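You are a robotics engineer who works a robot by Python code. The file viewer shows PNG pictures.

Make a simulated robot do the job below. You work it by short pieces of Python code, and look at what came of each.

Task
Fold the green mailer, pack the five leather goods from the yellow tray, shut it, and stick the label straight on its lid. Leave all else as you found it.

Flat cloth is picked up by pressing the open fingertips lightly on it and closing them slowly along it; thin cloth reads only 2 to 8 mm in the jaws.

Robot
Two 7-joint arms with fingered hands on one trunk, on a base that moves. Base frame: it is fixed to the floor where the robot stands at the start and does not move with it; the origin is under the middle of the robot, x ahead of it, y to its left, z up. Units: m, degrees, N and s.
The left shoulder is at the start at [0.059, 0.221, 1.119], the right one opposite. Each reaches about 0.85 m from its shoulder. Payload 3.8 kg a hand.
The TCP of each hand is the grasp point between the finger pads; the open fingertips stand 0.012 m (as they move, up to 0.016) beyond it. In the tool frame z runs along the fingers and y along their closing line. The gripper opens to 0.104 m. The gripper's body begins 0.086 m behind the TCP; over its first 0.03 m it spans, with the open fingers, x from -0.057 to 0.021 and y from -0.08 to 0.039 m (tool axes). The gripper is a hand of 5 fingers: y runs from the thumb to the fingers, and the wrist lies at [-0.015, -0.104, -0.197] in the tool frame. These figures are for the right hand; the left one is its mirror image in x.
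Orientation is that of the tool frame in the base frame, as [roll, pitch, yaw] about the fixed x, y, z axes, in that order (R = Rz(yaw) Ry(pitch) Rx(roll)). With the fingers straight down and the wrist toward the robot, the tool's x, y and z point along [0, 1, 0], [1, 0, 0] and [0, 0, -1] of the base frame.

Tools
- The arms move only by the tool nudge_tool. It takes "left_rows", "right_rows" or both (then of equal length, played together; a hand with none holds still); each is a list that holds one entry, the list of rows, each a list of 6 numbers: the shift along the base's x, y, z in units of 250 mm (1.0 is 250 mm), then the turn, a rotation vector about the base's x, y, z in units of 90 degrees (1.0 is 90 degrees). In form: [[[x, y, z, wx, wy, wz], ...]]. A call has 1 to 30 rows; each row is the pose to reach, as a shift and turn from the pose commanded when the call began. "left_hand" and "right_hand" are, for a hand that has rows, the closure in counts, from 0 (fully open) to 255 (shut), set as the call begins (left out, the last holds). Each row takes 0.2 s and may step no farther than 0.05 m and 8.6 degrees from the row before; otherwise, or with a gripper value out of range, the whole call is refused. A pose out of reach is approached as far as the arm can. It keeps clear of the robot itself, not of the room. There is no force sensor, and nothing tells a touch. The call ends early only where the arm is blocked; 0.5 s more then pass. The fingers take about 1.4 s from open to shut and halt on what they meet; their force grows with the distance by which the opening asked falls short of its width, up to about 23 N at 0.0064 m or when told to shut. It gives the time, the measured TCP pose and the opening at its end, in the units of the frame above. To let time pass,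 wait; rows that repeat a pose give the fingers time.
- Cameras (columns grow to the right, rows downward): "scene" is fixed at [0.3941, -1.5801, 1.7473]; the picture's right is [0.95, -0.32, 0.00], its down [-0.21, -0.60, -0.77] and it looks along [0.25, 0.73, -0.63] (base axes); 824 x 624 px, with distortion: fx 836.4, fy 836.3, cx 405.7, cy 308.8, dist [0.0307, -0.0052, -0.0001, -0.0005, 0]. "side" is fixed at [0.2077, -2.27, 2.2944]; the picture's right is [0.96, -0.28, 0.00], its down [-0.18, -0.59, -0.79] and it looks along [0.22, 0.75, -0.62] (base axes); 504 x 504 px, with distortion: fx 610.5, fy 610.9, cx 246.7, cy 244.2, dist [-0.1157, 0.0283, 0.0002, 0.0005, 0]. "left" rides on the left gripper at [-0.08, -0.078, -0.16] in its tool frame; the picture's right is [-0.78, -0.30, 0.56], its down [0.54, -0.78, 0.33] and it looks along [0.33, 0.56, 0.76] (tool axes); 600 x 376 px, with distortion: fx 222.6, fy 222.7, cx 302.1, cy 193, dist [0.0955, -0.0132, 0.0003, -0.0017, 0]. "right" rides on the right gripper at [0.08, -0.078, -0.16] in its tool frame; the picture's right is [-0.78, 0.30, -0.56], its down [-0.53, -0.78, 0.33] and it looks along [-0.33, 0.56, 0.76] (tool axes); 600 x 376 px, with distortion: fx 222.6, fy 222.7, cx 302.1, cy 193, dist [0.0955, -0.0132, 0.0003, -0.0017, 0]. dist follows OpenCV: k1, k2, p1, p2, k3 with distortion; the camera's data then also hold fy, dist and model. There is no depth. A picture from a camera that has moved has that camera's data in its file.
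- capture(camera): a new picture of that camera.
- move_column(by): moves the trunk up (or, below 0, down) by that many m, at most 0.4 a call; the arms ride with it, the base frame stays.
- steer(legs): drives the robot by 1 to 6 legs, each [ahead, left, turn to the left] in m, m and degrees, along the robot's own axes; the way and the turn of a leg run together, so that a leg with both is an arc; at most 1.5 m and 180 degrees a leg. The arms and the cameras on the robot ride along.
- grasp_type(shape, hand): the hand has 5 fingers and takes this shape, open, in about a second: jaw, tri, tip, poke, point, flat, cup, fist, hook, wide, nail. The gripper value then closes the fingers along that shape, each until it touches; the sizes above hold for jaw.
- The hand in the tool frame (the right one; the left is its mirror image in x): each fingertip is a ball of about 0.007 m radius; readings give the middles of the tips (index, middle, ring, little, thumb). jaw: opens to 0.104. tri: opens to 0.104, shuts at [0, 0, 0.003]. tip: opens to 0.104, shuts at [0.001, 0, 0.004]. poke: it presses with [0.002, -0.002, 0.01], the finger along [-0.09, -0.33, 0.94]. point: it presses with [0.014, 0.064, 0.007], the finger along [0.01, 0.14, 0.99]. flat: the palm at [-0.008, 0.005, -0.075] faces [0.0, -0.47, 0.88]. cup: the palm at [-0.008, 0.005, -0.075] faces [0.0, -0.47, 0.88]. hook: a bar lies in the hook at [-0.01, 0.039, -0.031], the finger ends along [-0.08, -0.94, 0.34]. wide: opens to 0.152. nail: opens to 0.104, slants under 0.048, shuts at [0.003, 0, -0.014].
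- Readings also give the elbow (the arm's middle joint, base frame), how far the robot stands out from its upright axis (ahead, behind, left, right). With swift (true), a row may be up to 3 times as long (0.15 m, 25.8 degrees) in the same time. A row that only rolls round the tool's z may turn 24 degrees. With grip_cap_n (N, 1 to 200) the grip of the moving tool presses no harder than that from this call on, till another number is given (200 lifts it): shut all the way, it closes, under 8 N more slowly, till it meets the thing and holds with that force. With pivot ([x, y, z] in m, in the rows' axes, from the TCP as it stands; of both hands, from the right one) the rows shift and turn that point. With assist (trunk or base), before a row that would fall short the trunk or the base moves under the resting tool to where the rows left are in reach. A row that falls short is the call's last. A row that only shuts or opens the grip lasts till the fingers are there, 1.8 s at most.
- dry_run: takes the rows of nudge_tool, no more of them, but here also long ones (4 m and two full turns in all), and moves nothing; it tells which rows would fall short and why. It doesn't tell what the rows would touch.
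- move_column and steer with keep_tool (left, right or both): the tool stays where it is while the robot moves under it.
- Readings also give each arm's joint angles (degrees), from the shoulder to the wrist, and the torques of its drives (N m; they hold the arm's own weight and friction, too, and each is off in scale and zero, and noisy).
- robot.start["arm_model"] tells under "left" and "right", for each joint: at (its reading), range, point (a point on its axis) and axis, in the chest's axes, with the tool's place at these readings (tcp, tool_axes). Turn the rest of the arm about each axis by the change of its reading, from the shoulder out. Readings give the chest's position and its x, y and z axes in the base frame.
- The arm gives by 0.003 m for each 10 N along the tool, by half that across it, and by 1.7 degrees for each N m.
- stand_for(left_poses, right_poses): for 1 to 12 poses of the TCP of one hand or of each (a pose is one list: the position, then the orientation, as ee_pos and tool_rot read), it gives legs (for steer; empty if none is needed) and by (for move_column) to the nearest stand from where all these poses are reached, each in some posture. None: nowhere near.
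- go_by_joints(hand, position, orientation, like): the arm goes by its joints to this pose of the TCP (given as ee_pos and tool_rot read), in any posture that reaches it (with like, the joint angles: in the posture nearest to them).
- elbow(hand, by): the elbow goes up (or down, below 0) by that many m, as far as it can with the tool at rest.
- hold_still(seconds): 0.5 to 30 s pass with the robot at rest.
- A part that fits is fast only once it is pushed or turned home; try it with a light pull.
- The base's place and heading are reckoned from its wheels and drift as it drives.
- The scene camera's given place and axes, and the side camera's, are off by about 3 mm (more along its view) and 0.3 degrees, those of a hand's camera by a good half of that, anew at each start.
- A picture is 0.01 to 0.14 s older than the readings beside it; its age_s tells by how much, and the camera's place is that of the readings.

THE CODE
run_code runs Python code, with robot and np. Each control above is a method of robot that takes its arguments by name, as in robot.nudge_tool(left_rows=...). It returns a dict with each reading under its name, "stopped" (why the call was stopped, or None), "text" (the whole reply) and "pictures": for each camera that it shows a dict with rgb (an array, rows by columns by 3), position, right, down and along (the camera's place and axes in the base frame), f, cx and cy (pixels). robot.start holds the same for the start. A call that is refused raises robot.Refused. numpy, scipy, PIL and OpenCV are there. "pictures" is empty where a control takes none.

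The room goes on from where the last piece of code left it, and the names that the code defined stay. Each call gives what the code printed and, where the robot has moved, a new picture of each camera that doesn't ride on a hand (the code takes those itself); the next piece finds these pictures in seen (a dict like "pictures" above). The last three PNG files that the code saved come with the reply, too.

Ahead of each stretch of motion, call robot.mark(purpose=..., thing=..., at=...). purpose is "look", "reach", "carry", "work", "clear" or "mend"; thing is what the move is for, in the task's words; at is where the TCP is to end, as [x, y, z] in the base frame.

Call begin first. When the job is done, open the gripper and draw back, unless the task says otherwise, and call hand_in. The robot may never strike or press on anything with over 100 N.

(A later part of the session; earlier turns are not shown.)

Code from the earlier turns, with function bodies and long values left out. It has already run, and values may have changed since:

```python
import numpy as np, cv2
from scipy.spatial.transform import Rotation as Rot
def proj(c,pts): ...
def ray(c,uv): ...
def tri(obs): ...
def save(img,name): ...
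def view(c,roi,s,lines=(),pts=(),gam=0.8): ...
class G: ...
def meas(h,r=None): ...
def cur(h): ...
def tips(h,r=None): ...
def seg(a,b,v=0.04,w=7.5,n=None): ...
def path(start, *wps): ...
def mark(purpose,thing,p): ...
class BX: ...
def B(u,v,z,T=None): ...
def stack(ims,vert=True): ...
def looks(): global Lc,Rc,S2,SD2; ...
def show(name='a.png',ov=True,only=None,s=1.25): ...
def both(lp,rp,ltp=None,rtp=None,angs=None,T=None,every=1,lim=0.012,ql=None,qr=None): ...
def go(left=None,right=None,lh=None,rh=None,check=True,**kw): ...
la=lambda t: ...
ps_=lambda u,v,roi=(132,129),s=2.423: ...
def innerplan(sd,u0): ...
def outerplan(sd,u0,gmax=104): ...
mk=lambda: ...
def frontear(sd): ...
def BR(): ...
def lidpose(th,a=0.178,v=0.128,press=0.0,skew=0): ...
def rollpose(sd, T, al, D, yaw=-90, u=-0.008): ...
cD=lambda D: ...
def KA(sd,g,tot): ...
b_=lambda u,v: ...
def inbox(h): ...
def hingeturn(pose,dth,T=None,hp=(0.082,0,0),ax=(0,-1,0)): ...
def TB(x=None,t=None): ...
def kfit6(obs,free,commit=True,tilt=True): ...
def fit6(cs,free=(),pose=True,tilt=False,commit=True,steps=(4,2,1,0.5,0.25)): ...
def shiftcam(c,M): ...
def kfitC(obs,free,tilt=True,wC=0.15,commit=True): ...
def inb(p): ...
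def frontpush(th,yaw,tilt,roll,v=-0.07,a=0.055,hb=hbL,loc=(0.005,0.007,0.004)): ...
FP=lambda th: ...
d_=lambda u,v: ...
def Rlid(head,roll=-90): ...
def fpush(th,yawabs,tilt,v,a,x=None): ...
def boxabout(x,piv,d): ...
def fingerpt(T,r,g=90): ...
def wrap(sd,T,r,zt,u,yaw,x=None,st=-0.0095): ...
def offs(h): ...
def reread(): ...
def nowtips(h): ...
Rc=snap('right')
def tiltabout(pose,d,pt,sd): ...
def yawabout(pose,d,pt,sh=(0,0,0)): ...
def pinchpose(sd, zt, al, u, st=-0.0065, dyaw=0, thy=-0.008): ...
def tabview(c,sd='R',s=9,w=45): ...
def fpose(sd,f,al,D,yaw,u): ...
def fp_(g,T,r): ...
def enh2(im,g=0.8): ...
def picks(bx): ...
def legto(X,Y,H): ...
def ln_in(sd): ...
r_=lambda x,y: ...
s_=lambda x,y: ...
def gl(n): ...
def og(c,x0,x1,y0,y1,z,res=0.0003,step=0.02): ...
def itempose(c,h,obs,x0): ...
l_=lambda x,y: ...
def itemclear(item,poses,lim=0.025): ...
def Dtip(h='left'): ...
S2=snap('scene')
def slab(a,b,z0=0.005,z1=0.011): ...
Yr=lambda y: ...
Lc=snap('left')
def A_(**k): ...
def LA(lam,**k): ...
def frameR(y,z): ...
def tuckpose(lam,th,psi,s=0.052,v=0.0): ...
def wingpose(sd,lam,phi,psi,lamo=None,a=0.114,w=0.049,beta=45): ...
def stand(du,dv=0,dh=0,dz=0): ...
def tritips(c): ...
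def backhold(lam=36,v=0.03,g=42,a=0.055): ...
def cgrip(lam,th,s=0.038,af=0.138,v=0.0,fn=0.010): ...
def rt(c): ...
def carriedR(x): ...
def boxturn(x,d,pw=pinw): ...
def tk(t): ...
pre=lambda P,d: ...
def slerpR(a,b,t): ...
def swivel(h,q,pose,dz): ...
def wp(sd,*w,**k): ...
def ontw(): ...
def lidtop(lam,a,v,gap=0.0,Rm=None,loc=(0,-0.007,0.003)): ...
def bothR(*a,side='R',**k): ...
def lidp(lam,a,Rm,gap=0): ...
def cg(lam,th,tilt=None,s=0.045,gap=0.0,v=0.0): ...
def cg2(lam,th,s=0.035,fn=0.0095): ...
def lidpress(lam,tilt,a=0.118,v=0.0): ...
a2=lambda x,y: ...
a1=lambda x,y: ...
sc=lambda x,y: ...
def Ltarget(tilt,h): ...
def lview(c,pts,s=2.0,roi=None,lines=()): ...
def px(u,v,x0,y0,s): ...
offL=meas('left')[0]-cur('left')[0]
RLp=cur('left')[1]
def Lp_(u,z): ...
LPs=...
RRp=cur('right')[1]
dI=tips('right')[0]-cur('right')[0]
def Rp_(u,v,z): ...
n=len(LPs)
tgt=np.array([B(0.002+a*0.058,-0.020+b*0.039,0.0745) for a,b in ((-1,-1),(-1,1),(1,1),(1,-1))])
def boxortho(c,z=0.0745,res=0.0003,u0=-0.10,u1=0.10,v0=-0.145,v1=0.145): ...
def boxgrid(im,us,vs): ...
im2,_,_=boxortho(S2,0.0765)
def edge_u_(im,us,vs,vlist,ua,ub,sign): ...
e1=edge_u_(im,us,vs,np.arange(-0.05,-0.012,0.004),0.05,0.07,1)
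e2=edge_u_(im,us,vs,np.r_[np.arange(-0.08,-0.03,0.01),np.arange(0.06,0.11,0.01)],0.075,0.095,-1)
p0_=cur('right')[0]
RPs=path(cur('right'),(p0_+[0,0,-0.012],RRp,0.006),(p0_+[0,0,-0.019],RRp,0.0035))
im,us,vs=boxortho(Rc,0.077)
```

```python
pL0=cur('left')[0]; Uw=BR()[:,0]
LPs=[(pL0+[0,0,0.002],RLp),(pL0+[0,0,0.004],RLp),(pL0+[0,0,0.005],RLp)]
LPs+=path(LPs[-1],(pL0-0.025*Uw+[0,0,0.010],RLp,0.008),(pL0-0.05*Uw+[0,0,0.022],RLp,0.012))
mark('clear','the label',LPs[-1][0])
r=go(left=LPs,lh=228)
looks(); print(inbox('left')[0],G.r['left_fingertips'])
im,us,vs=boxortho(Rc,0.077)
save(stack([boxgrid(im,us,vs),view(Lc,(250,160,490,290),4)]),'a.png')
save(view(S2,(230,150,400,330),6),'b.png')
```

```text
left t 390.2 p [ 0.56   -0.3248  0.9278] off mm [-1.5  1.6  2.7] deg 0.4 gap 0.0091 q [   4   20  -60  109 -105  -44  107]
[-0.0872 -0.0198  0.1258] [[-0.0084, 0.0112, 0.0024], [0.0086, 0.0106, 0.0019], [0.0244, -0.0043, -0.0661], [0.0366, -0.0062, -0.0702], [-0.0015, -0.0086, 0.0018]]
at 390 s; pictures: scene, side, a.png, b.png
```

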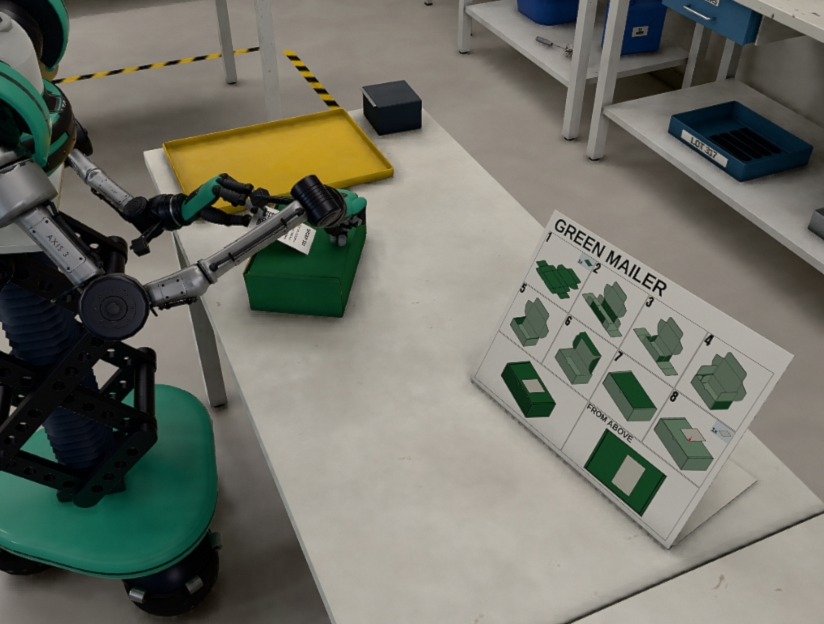

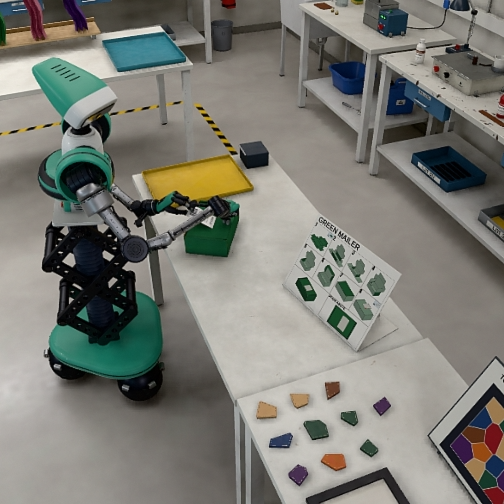

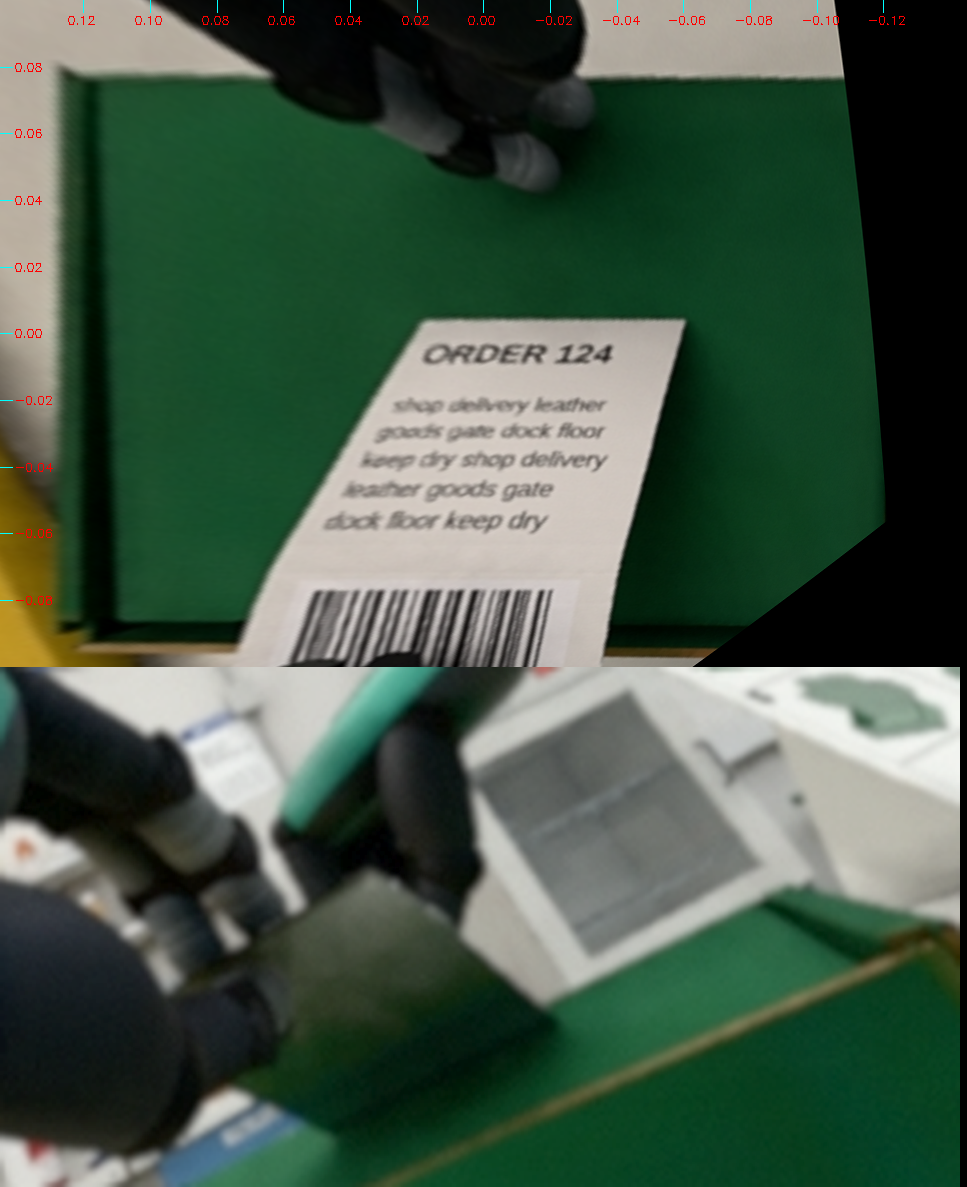

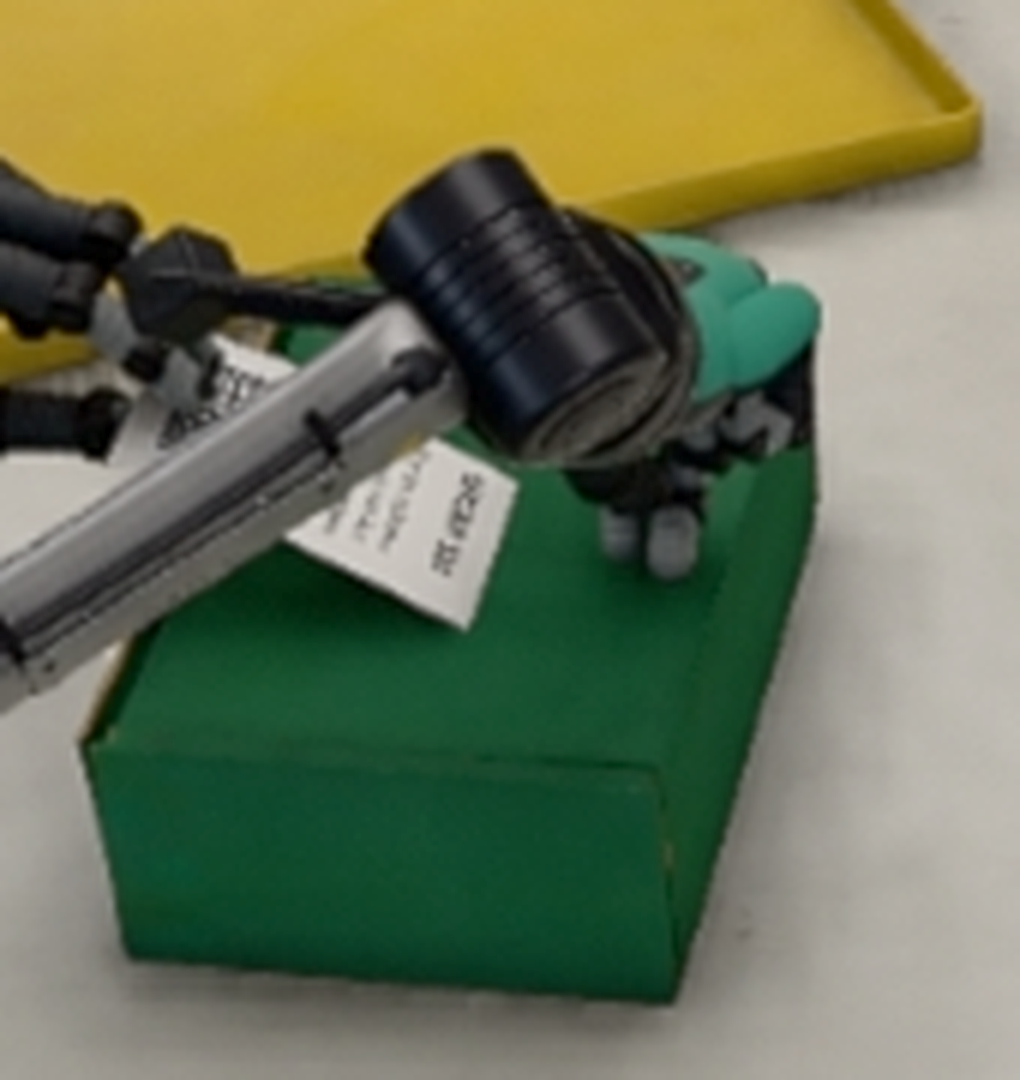

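```python
looks()
save(view(Rc,(0,0,400,376),2.8,gam=0.6),'a.png')
save(view(Lc,(270,185,400,290),8,gam=0.5),'b.png')
save(view(S2,(235,190,335,270),10,gam=0.7),'c.png')
for g_ in G.log[-3:]: print(g_['t'],g_['left_finger_gap'],g_['left_fingertips'],g_['left_joint torques'])
print(G.r['text'][-1500:])
```

```text
386.4 0.0008 [[-0.0091, 0.0059, 0.0029], [0.0083, 0.0064, 0.0017], [0.0244, -0.0043, -0.0661], [0.0366, -0.0062, -0.0702], [-0.0012, -0.0049, 0.0023]] [3.44, -2.28, 0.83, 6.33, -0.94, -0.57, 0.19]
387.9 0.0008 [[-0.0091, 0.0059, 0.0029], [0.0083, 0.0064, 0.0017], [0.0244, -0.0043, -0.0661], [0.0366, -0.0062, -0.0702], [-0.0012, -0.0049, 0.0023]] [3.78, -3.24, 0.9, 6.92, -1.02, -0.55, 0.21]
390.2 0.0091 [[-0.0084, 0.0112, 0.0024], [0.0086, 0.0106, 0.0019], [0.0244, -0.0043, -0.0661], [0.0366, -0.0062, -0.0702], [-0.0015, -0.0086, 0.0018]] [1.95, -1.44, 0.53, 7.09, -0.91, -0.37, 0.11]
t: 390.2
left_ee_pos: [0.5656, -0.3246, 0.9278]
left_tool_rot: [109.7, -0.2, 63.6]
left_finger_gap: 0.0091
left_shape: tri
left_fingertips: [[-0.0084, 0.0112, 0.0024], [0.0086, 0.0106, 0.0019], [0.0244, -0.0043, -0.0661], [0.0366, -0.0062, -0.0702], [-0.0015, -0.0086, 0.0018]]
left_joint angles: [3.7, 19.8, -60.0, 109.3, -105.3, -43.5, 106.7]
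left_joint torques: [1.95, -1.44, 0.53, 7.09, -0.91, -0.37, 0.11]
left_elbow: [0.2468, 0.0888, 0.9152]
right_ee_pos: [0.6915, -0.3847, 0.8897]
right_tool_rot: [167.8, 0.2, 148.5]
right_finger_gap: 0.0001
right_shape: tri
right_fingertips: [[0.0068, -0.0014, 0.0016], [-0.0106, -0.0102, -0.0037], [-0.0249, -0.0039, -0.0647], [-0.0371, -0.0067, -0.0705], [-0.0002, 0.0139, -0.0051]]
right_joint angles: [31.9, 28.9, -19.4, 91.8, 70.3, -72.3, -45.5]
right_joint torques: [4.39, 5.19, 2.05, 1.92, -1.11, -0.39, -0.2]
right_elbow: [0.313, -0.5697, 0.9806]
left joints allow a turn about the tool's z of: [40.0, -40.0]
trunk travel left (down, up): [-0.276, 0.181]
robot x, y, heading: [0.1732, -0.1974, -6.0]
stands out: [0.592, 0.379, 0.361, 0.427]
chest position: [0.1676, -0.2006, 1.2053]
chest axes: [[0.9911, -0.1019, -0.0859], [0.1022, 0.9948, -0.0003], [0.0854, -0.0085, 0.9963]]
at 391 s; pictures: a.png, b.png, c.png
```

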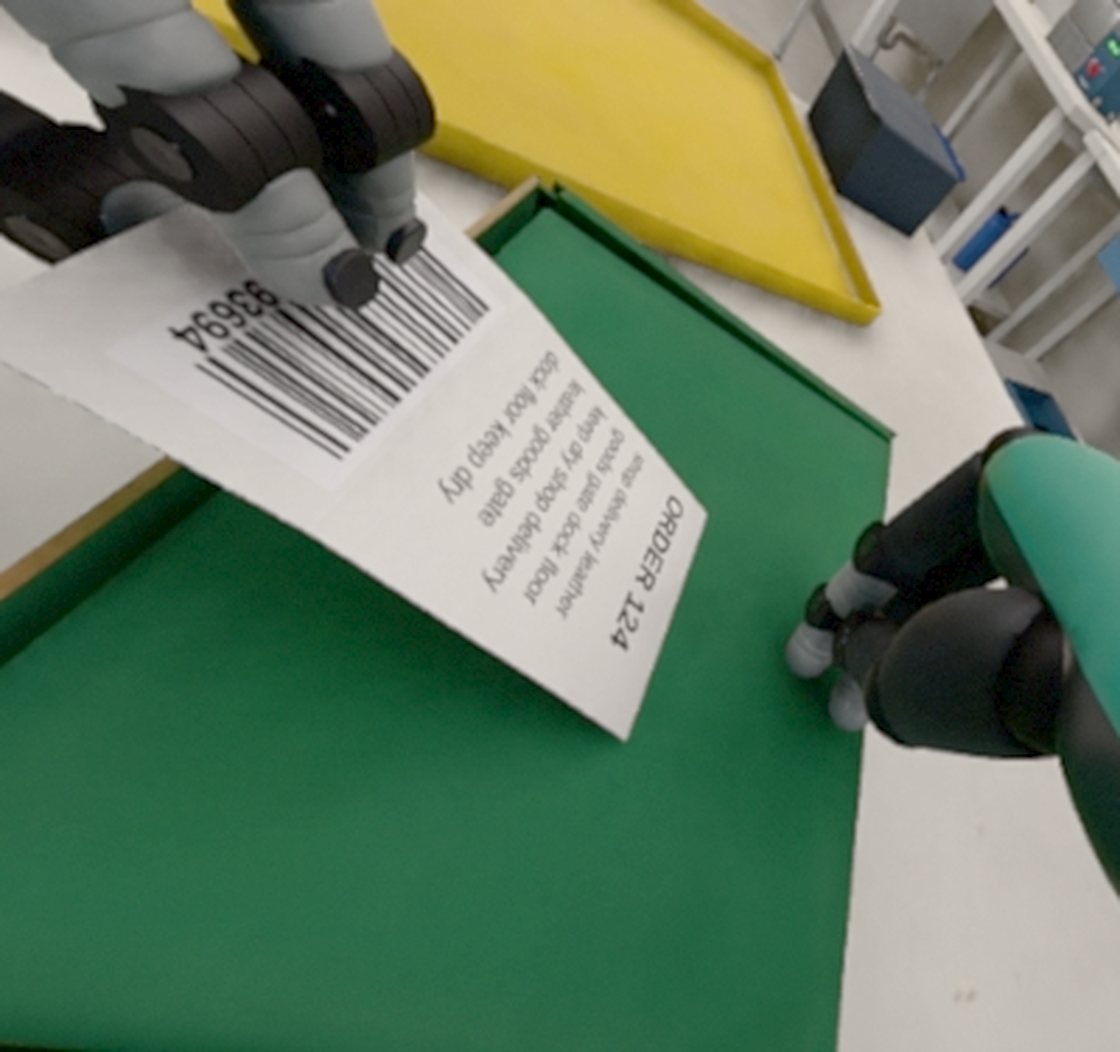

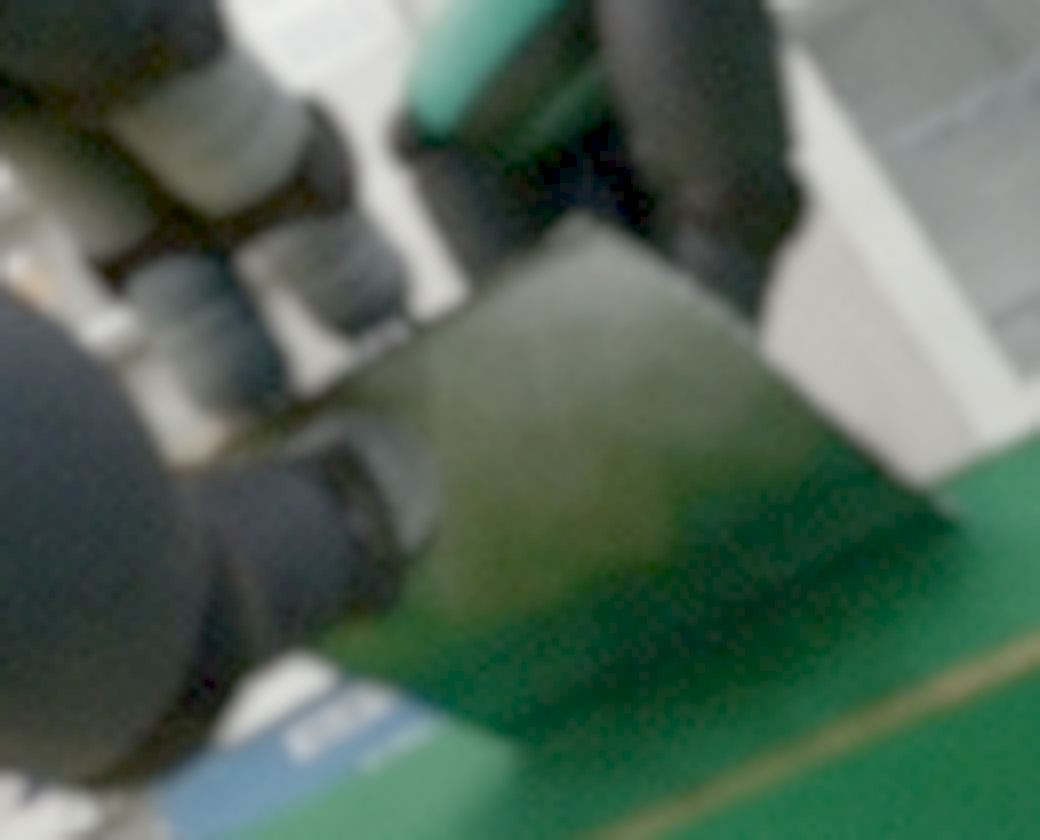

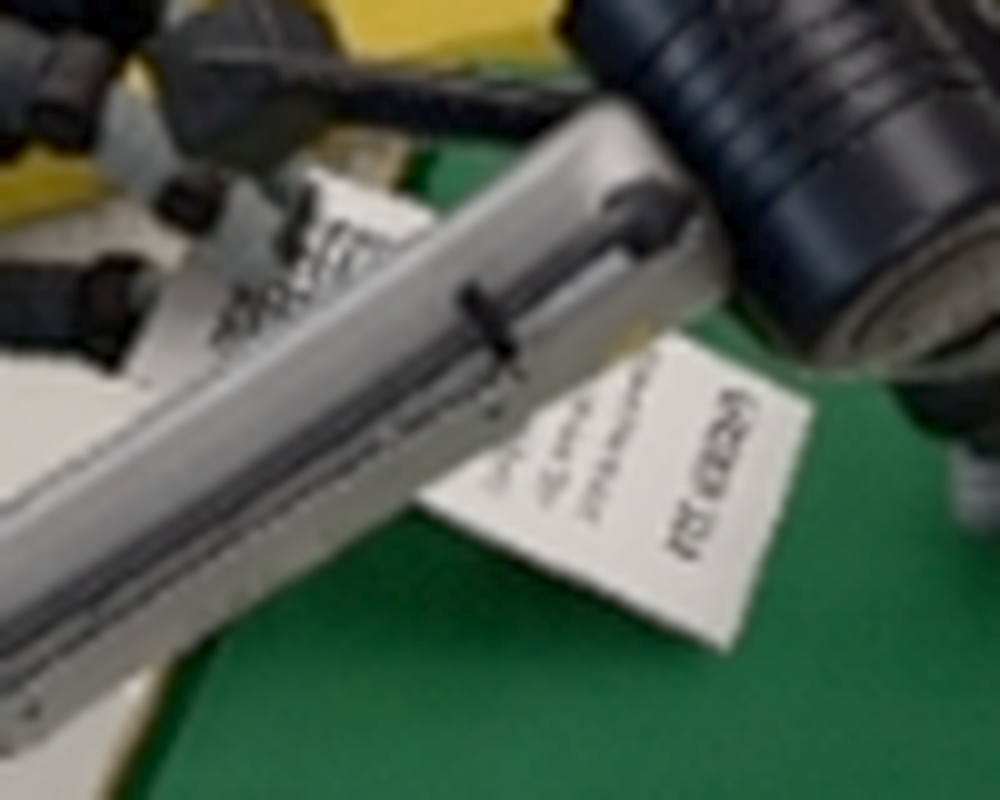

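```python
rr=robot.capture(camera='left'); print({k:v for k,v in rr.items() if k in ('t','left_finger_gap','left_fingertips','left_ee_pos')}, list(rr.keys()))
looks()
oR={'FR':px(625,741,0,0,2.8),'FL':px(707,515,0,0,2.8)}
oL={'FR':px(965,525,270,185,8),'FL':px(515,745,270,185,8)}
oS={'FR':px(727,655,235,190,10),'FL':px(815,405,235,190,10)}
for k_ in oR:
    t_=tri([(Rc,oR[k_]),(Lc,oL[k_])]); t2_=tri([(Rc,oR[k_]),(S2,oS[k_])]); print(k_,inb(t_[0]).round(4),np.round(t_[1],1).ravel(),inb(t2_[0]).round(4))
# right edge profile on the plane v=const through the far right corner
def onv(c,uv,v0):
    o_=inb(c['position']); d_=inb(c['position']+np.ravel(ray(c,uv)))-o_; return o_+d_*(v0-o_[1])/d_[1]
g_=cv2.GaussianBlur(Rc['rgb'][...,0].astype(np.float32),(0,0),0.7)
prof=[]
for x in range(70,222,10):
    y0=int(129+x*0.605); col=g_[y0-12:y0+12,x]; d=-np.gradient(col); j=np.argmax(d); jj=j+(d[j-1]-d[j+1])/(2*(d[j-1]-2*d[j]+d[j+1])); prof.append(onv(Rc,(x,y0-12+jj),-0.060))
prof=np.array([onv(Rc,px(0,362,0,0,2.8),-0.060)]+prof); print(prof.round(4)); print(np.degrees(np.arctan2(-np.diff(prof[::2,2]),np.diff(prof[::2,0]))).round(1))
```

```text
{} ['stopped', 'text', 'taken', 'pictures']
FR [ 0.0052 -0.0569  0.0735] [ 0.9 -2.6  1.7 -0.2] [ 0.0029 -0.0617  0.0794]
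FL [0.0048 0.02   0.0743] [ 0.  -0.1  0.1  0. ] [0.0029 0.0139 0.0807]
[[-0.096  -0.06    0.1244]
 [-0.0778 -0.06    0.1175]
 [-0.0747 -0.06    0.1162]
 [-0.0714 -0.06    0.1152]
 [-0.0679 -0.06    0.1137]
 [-0.0643 -0.06    0.1125]
 [-0.0603 -0.06    0.1103]
 [-0.056  -0.06    0.108 ]
 [-0.0514 -0.06    0.1055]
 [-0.0464 -0.06    0.1027]
 [-0.0411 -0.06    0.0998]
 [-0.0354 -0.06    0.097 ]
 [-0.0292 -0.06    0.094 ]
 [-0.0225 -0.06    0.0906]
 [-0.0152 -0.06    0.0868]
 [-0.007  -0.06    0.0823]
 [ 0.0018 -0.06    0.0778]]
[21.  20.6 24.  28.5 28.8 26.1 27.1 28. ]
at 391 s; pictures: none, as the robot has not moved
```

```python
def edges(c,z=0.077):
    im,us,vs=boxortho(c,z,u0=-0.11,u1=0.11); return im,us,vs
im,us,vs=edges(Rc)
e2=edge_u_(im,us,vs,np.r_[np.arange(-0.10,-0.035,0.01),np.arange(0.07,0.111,0.01)],0.068,0.09,-1); print(e2.round(4))
k_=np.polyfit(e2[:,0],e2[:,1],1); print('hinge',k_[1],np.degrees(k_[0]))
e1=edge_u_(im,us,vs,np.arange(-0.055,0.012,0.005),-0.002,0.012,1); k1=np.polyfit(e1[:,0],e1[:,1],1); print('label',k1[1],np.degrees(k1[0]))
Xold=np.array(BX.x).copy()
du=k_[1]-0.088; cnew=B(du,-0.001,0)
BX.x=np.array([cnew[0],cnew[1],Xold[2]-np.degrees(k_[0])]); print(BX.x)
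print(inbox('left')[0],np.array([inb(p) for p in tips('right')])[:2].round(4))
show('a.png')
```

```text
[[-0.1     0.0767 20.3407]
 [-0.09    0.0767 22.1554]
 [-0.08    0.077  20.2825]
 [-0.07    0.0767 19.5948]
 [-0.06    0.0767 21.1585]
 [-0.05    0.077  19.0299]
 [-0.04    0.077  18.5409]
 [ 0.07    0.0773 14.841 ]
 [ 0.08    0.0776 15.7484]
 [ 0.09    0.0776 13.3592]
 [ 0.1     0.0776 13.4035]
 [ 0.11    0.0779 12.2435]]
hinge 0.0771663126593039 0.28039395921439436
label 0.004116483516485381 -0.33999693337432835
[  0.6369  -0.3413 -26.2286]
[-0.0763 -0.0192  0.1258] [[ 0.0563 -0.0169  0.0858]
 [ 0.0729 -0.028   0.0892]]
scene roi (219, 170, 389, 341) scale 3.200
at 391 s; pictures: a.png
```

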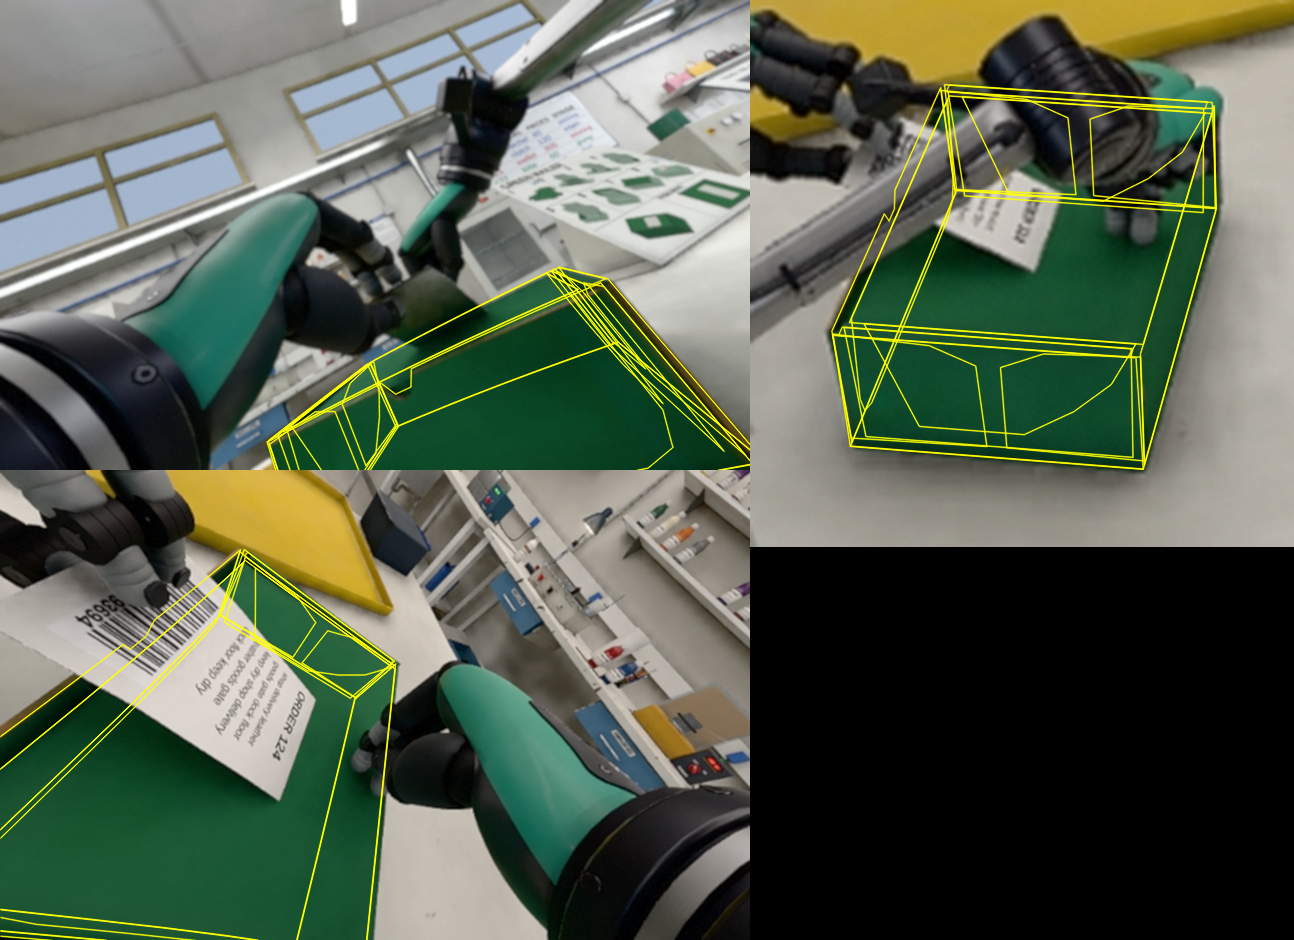

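```python
RLp=Rot.from_rotvec([0,0,np.radians(-0.5)]).as_matrix()@cur('left')[1]
offL=np.array([-0.0003,0.0015,0.0023])
def Lp_(u,z,v=-0.0200): return B(u,v,z)-offL
c0_=cur('left')
LPs=[c0_,c0_]+path(c0_,(Lp_(-0.068,0.148),RLp,0.010),(Lp_(-0.024,0.148),RLp,0.015),(Lp_(-0.018,0.137),RLp,0.007),(Lp_(-0.027,0.120),RLp,0.008),(Lp_(-0.0345,0.104),RLp,0.007))
n=len(LPs)
dI=np.array([inb(p) for p in tips('right')])[0]
dIw=meas('right')[1]@np.array([0.0055,-0.0002,0.001])+np.array([-0.0006,-0.001,0.002])
def Rp_(u,v,z): return B(u,v,z)-dIw
Ra_=path(cur('right'),(Rp_(0.057,-0.017,0.098),RRp,0.008),(Rp_(0.070,-0.02,0.115),RRp,0.010))
Rb2=path(Ra_[-1],(Rp_(0.041,-0.0175,0.101),RRp,0.010))
RPs=Ra_+[Ra_[-1]]*(n-len(Ra_)-len(Rb2))+Rb2; print(n,len(Ra_),len(Rb2))
mark('mend','the label',LPs[-1][0])
r=go(LPs,RPs,lh=255)
looks(); print(inbox('left')[0],G.r['left_fingertips'], np.array([inb(p) for p in tips('right')])[:2].round(4))
im,us,vs=edges(Rc)
e2=edge_u_(im,us,vs,np.r_[np.arange(-0.09,-0.035,0.01),np.arange(0.08,0.111,0.01)],0.08,0.10,-1); k_=np.polyfit(e2[:,0],e2[:,1],1); print('hinge',k_[1],np.degrees(k_[0]))
e1=edge_u_(im,us,vs,np.arange(-0.053,-0.02,0.003),0.05,0.072,1); k1=np.polyfit(e1[:,0],e1[:,1],1); print('label',k1[1],np.degrees(k1[0]))
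save(stack([boxgrid(im,us,vs),view(Lc,(250,160,490,290),4)]),'a.png')
save(view(S2,(230,150,400,330),6),'b.png')
```

```text
15 5 4
  left t 394.0 p [ 0.5959 -0.3445  0.9063] off mm [-1.6  1.   2.6] deg 0.4 gap 0.0021 q [  10   16  -61   99 -106  -44  112]
  right t 394.0 p [ 0.6722 -0.379   0.9028] off mm [ 1.  -2.1  0.8] deg 0.3 gap 0.0001 q [ 30  30 -19  97  70 -74 -42]
[-0.0354 -0.0211  0.1043] [[-0.0077, 0.0031, 0.003], [0.0091, 0.0054, 0.0032], [0.0244, -0.0043, -0.0661], [0.0368, -0.0044, -0.071], [-0.0005, -0.0085, 0.0031]] [[ 0.0397 -0.0189  0.0991]
 [ 0.0569 -0.0287  0.1017]]
hinge 0.08769778615167256 -0.6998019607980287
label 0.06884727272727345 4.896184794754194
at 394 s; pictures: scene, side, a.png, b.png
```

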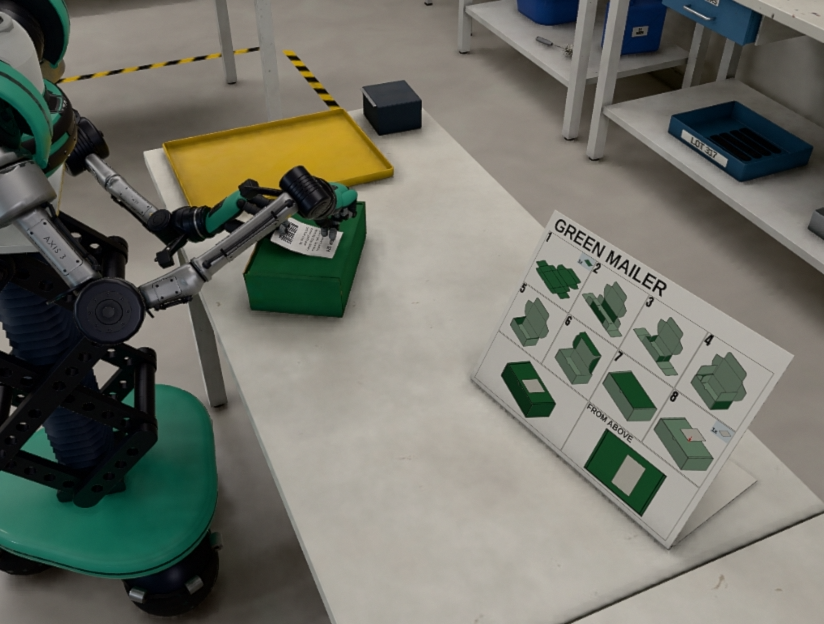

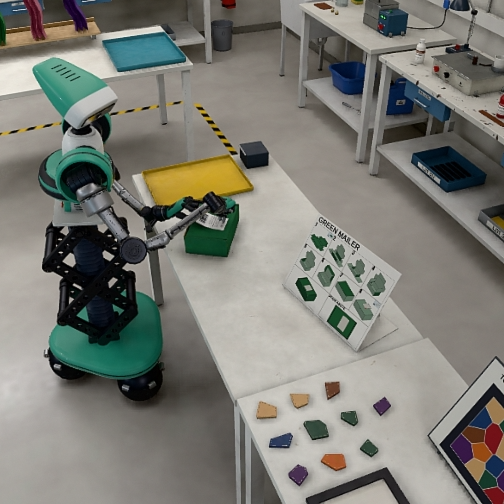

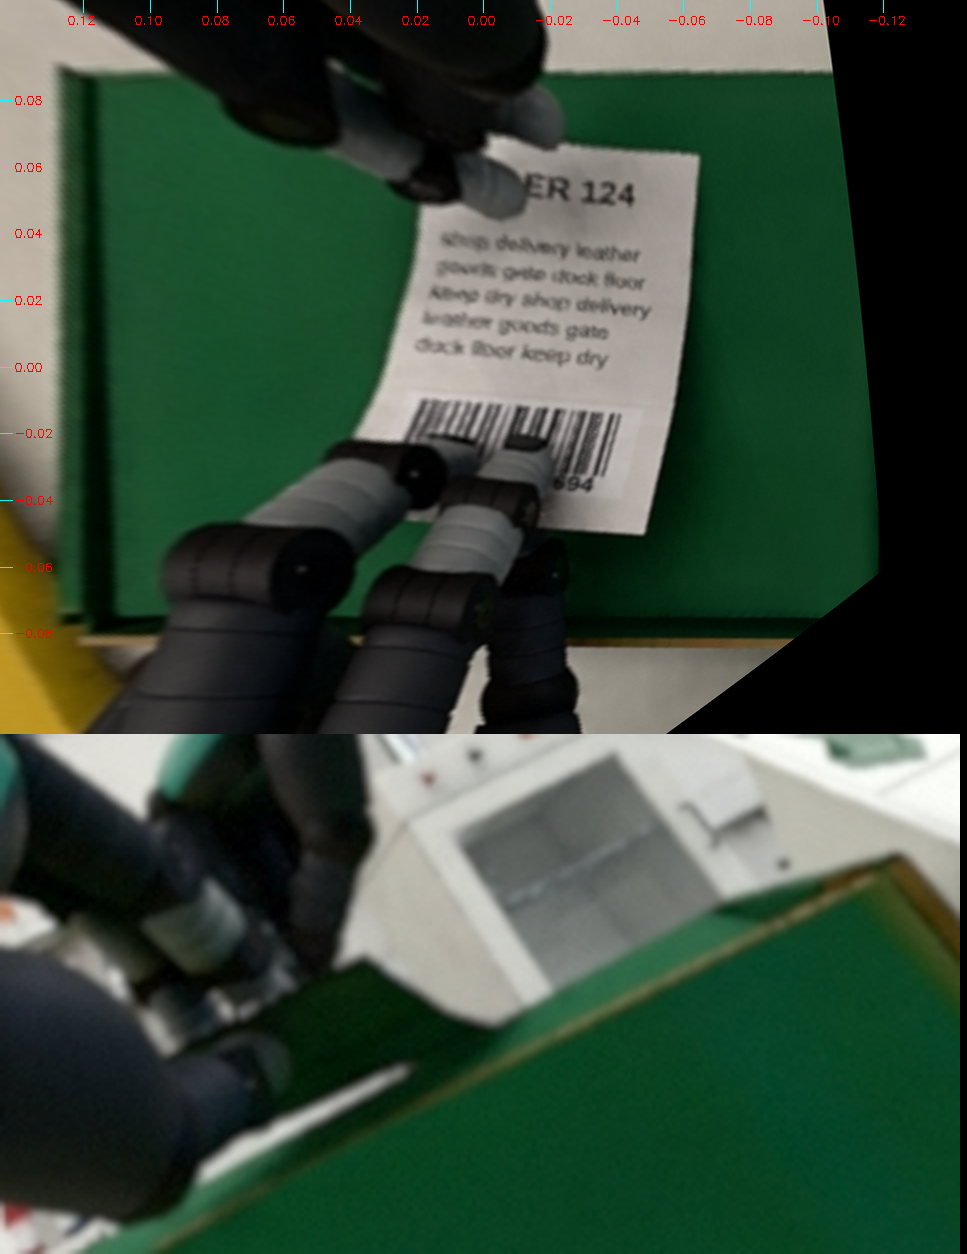

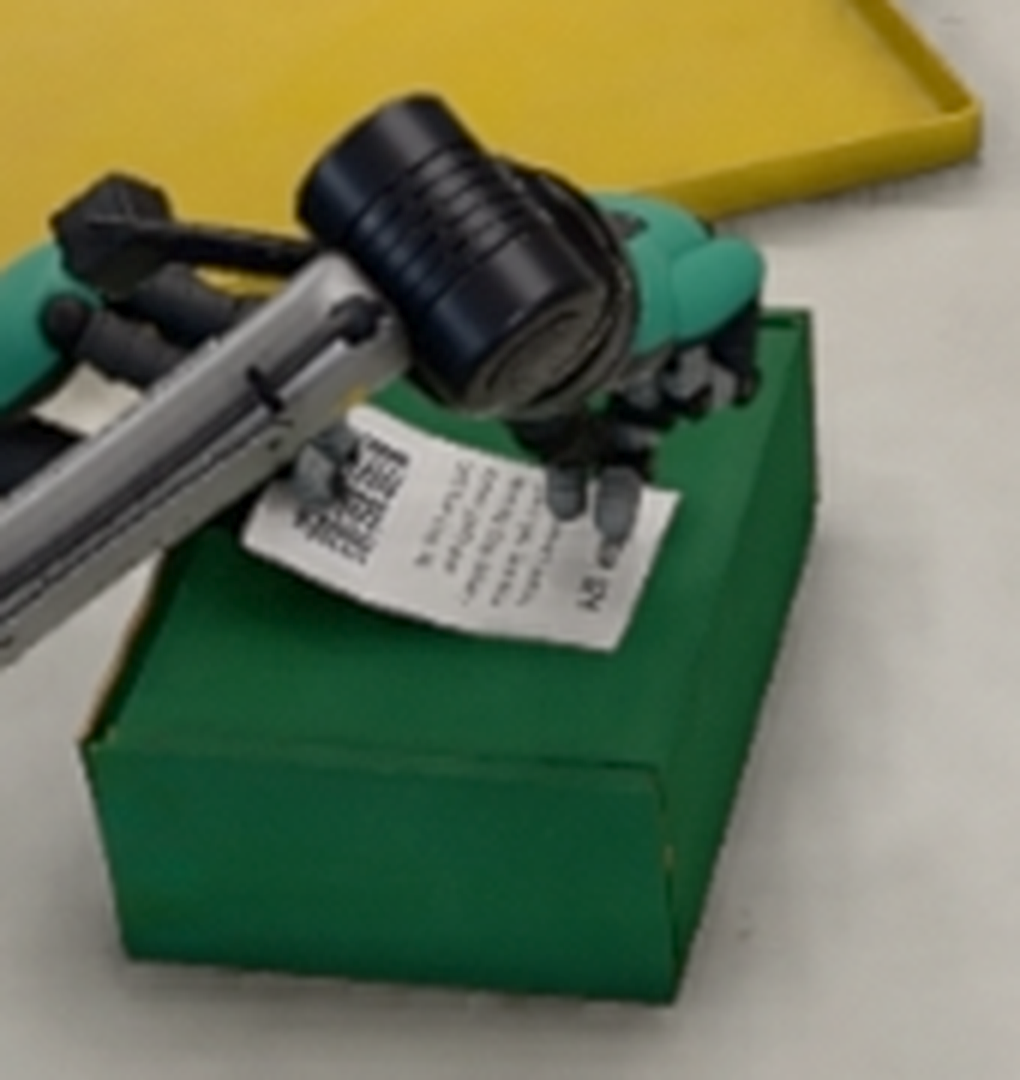

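```python
print(e2.round(4))
pv=B(0.0668,-0.0256,0.077); pn=B(0.0630,-0.0195,0.077)
Rz_=Rot.from_rotvec([0,0,np.radians(4.8)]).as_matrix()
c0_=cur('left'); tgtL=(pn+Rz_@(c0_[0]-pv),Rz_@c0_[1])
LPs=seg(c0_,tgtL,n=4)
mark('mend','the label',tgtL[0])
r=go(left=LPs)
def measure():
    looks(); print(inbox('left')[0],G.r['left_fingertips'], np.array([inb(p) for p in tips('right')])[:2].round(4))
    im,us,vs=edges(Rc)
    e2=edge_u_(im,us,vs,np.r_[np.arange(-0.09,-0.035,0.01),np.arange(0.095,0.111,0.005)],0.08,0.10,-1); e2=e2[e2[:,2]>8]; k_=np.polyfit(e2[:,0],e2[:,1],1); print('hinge',k_[1],np.degrees(k_[0]))
    e1=edge_u_(im,us,vs,np.arange(-0.053,-0.025,0.003),0.05,0.072,1); k1=np.polyfit(e1[:,0],e1[:,1],1); print('label',k1[1],np.degrees(k1[0]))
    save(stack([boxgrid(im,us,vs),view(Lc,(250,160,490,290),4)]),'a.png')
    save(view(S2,(230,150,400,330),6),'b.png')
measure()
```

```text
[[-0.09    0.0887 19.0472]
 [-0.08    0.0887 17.6569]
 [-0.07    0.0884 18.4395]
 [-0.06    0.0887 17.7136]
 [-0.05    0.0887 17.411 ]
 [-0.04    0.0884 16.5011]
 [ 0.08    0.0842  0.0952]
 [ 0.09    0.0845  0.9893]
 [ 0.1     0.0884 13.6586]
 [ 0.11    0.0884 12.559 ]]
  left t 395.2 p [ 0.5915 -0.3443  0.9049] off mm [-1.4  1.5  1.2] deg 0.3 gap 0.0021 q [   8   12  -60   98 -107  -48  108]
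[-0.0393 -0.0228  0.1029] [[-0.0077, 0.0031, 0.003], [0.0091, 0.0054, 0.0032], [0.0244, -0.0043, -0.0661], [0.0368, -0.0044, -0.071], [-0.0005, -0.0085, 0.0031]] [[ 0.0397 -0.0188  0.0992]
 [ 0.0569 -0.0286  0.1018]]
hinge 0.08825281751192061 -0.0807157708788651
label 0.06287818181818268 -1.2500897348307944
at 395 s; pictures: scene, side, a.png, b.png
```

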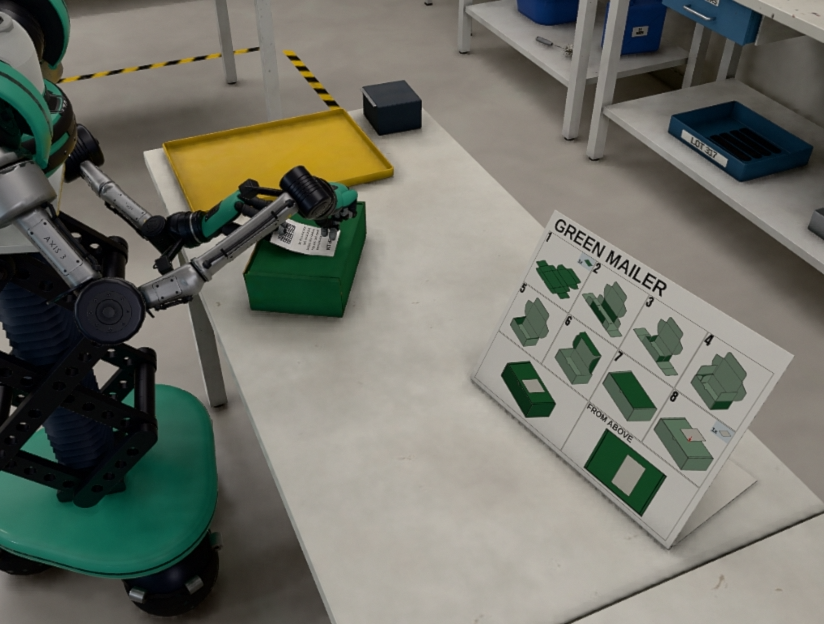

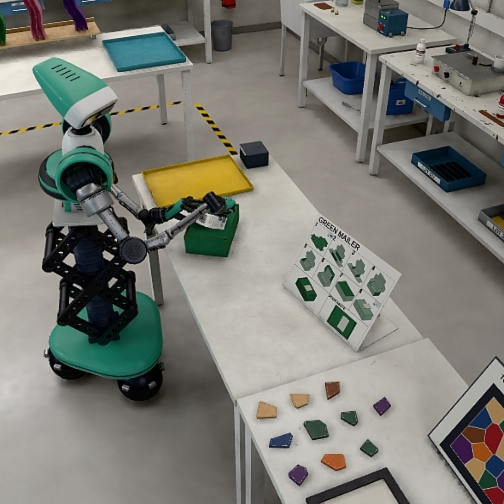

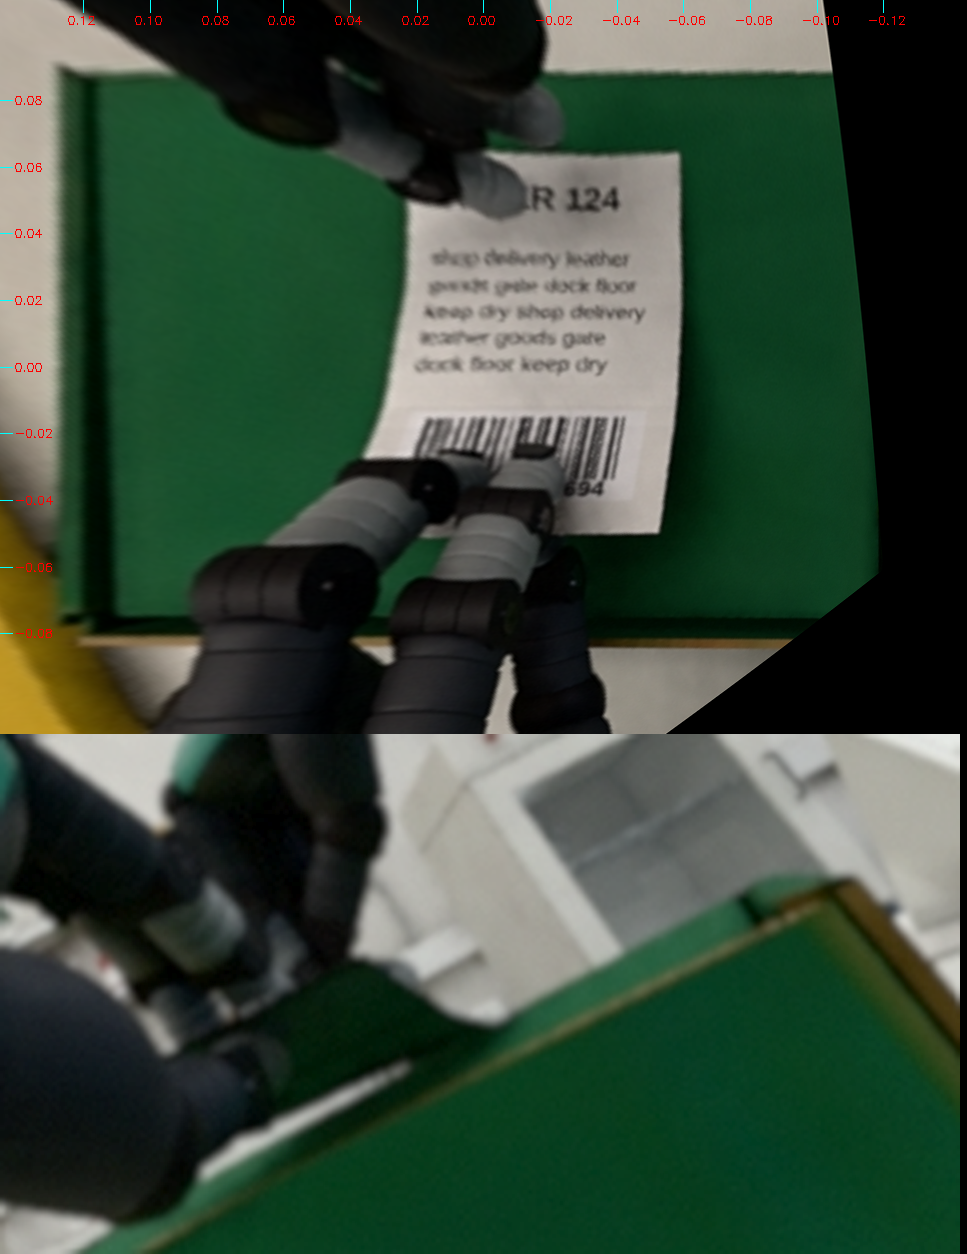

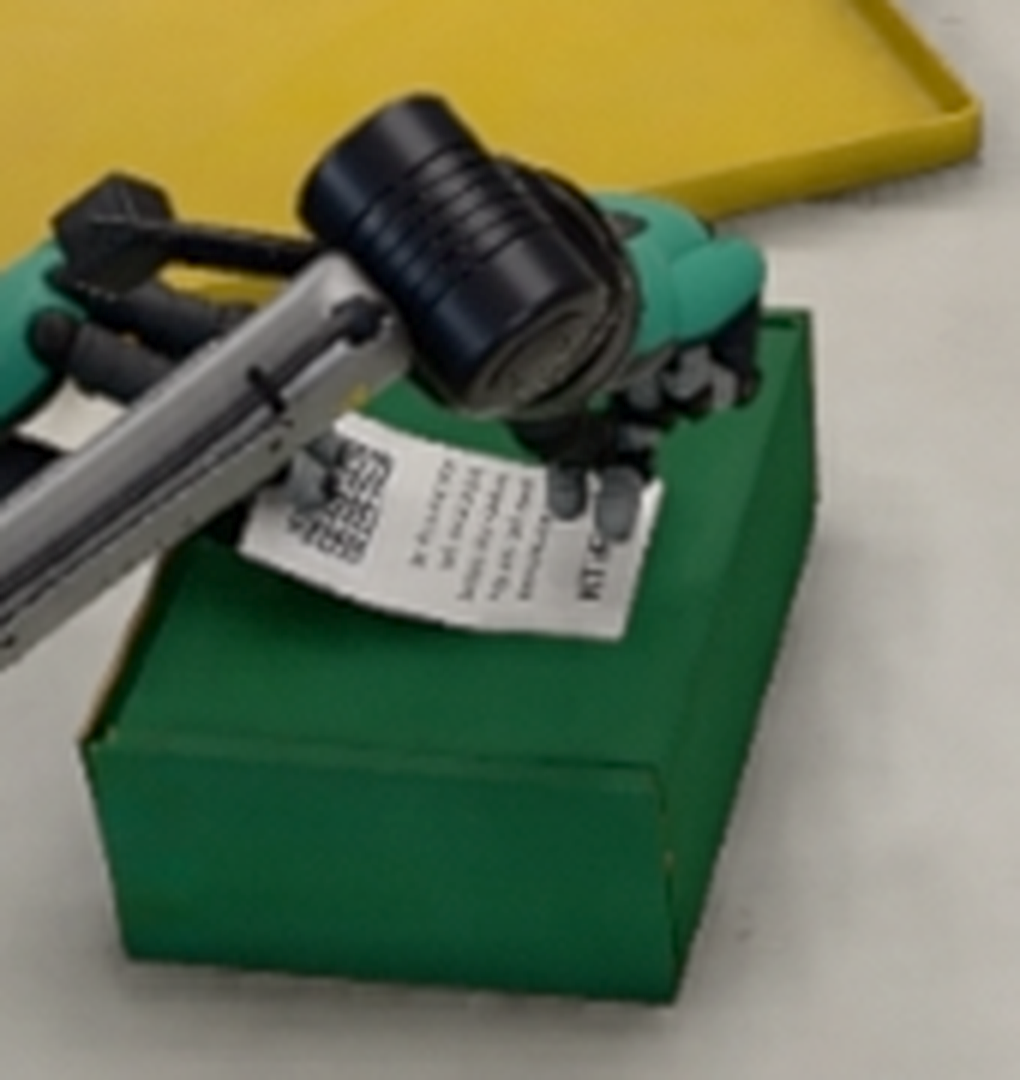

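```python
pv=B(0.063,-0.0195,0.077)
Rz_=Rot.from_rotvec([0,0,np.radians(-0.9)]).as_matrix()
c0_=cur('left'); tgtL=(pv+Rz_@(c0_[0]-pv),Rz_@c0_[1])
p0_=cur('right')[0]
RPs=[cur('right')]+path(cur('right'),(p0_+[0,0,-0.011],RRp,0.0045),(p0_+[0,0,-0.0185],RRp,0.0035)); RPs+=[RPs[-1]]*2
LPs=[tgtL]*len(RPs)
mark('work','press the label onto the lid',RPs[-1][0])
r=go(LPs,RPs)
measure()
```

```text
left t 397.2 p [ 0.592  -0.3436  0.9049] off mm [-1.6  0.8  1.2] deg 0.4 gap 0.0021 q [   8   13  -60   98 -106  -47  109]
  right t 397.2 p [ 0.6723 -0.3776  0.8889] off mm [ 1.  -0.7  5.4] deg 0.2 gap 0.0001 q [ 29  30 -19  96  70 -72 -43]
[-0.0392 -0.022   0.1029] [[-0.0077, 0.0031, 0.003], [0.0092, 0.0045, 0.0017], [0.0244, -0.0043, -0.0661], [0.0368, -0.0044, -0.071], [-0.0005, -0.0085, 0.0031]] [[ 0.0381 -0.0188  0.0857]
 [ 0.0564 -0.0274  0.0877]]
hinge 0.08628804530201382 -0.0821944487981133
label 0.0714672727272734 14.167683661416483
at 397 s; pictures: scene, side, a.png, b.png
```

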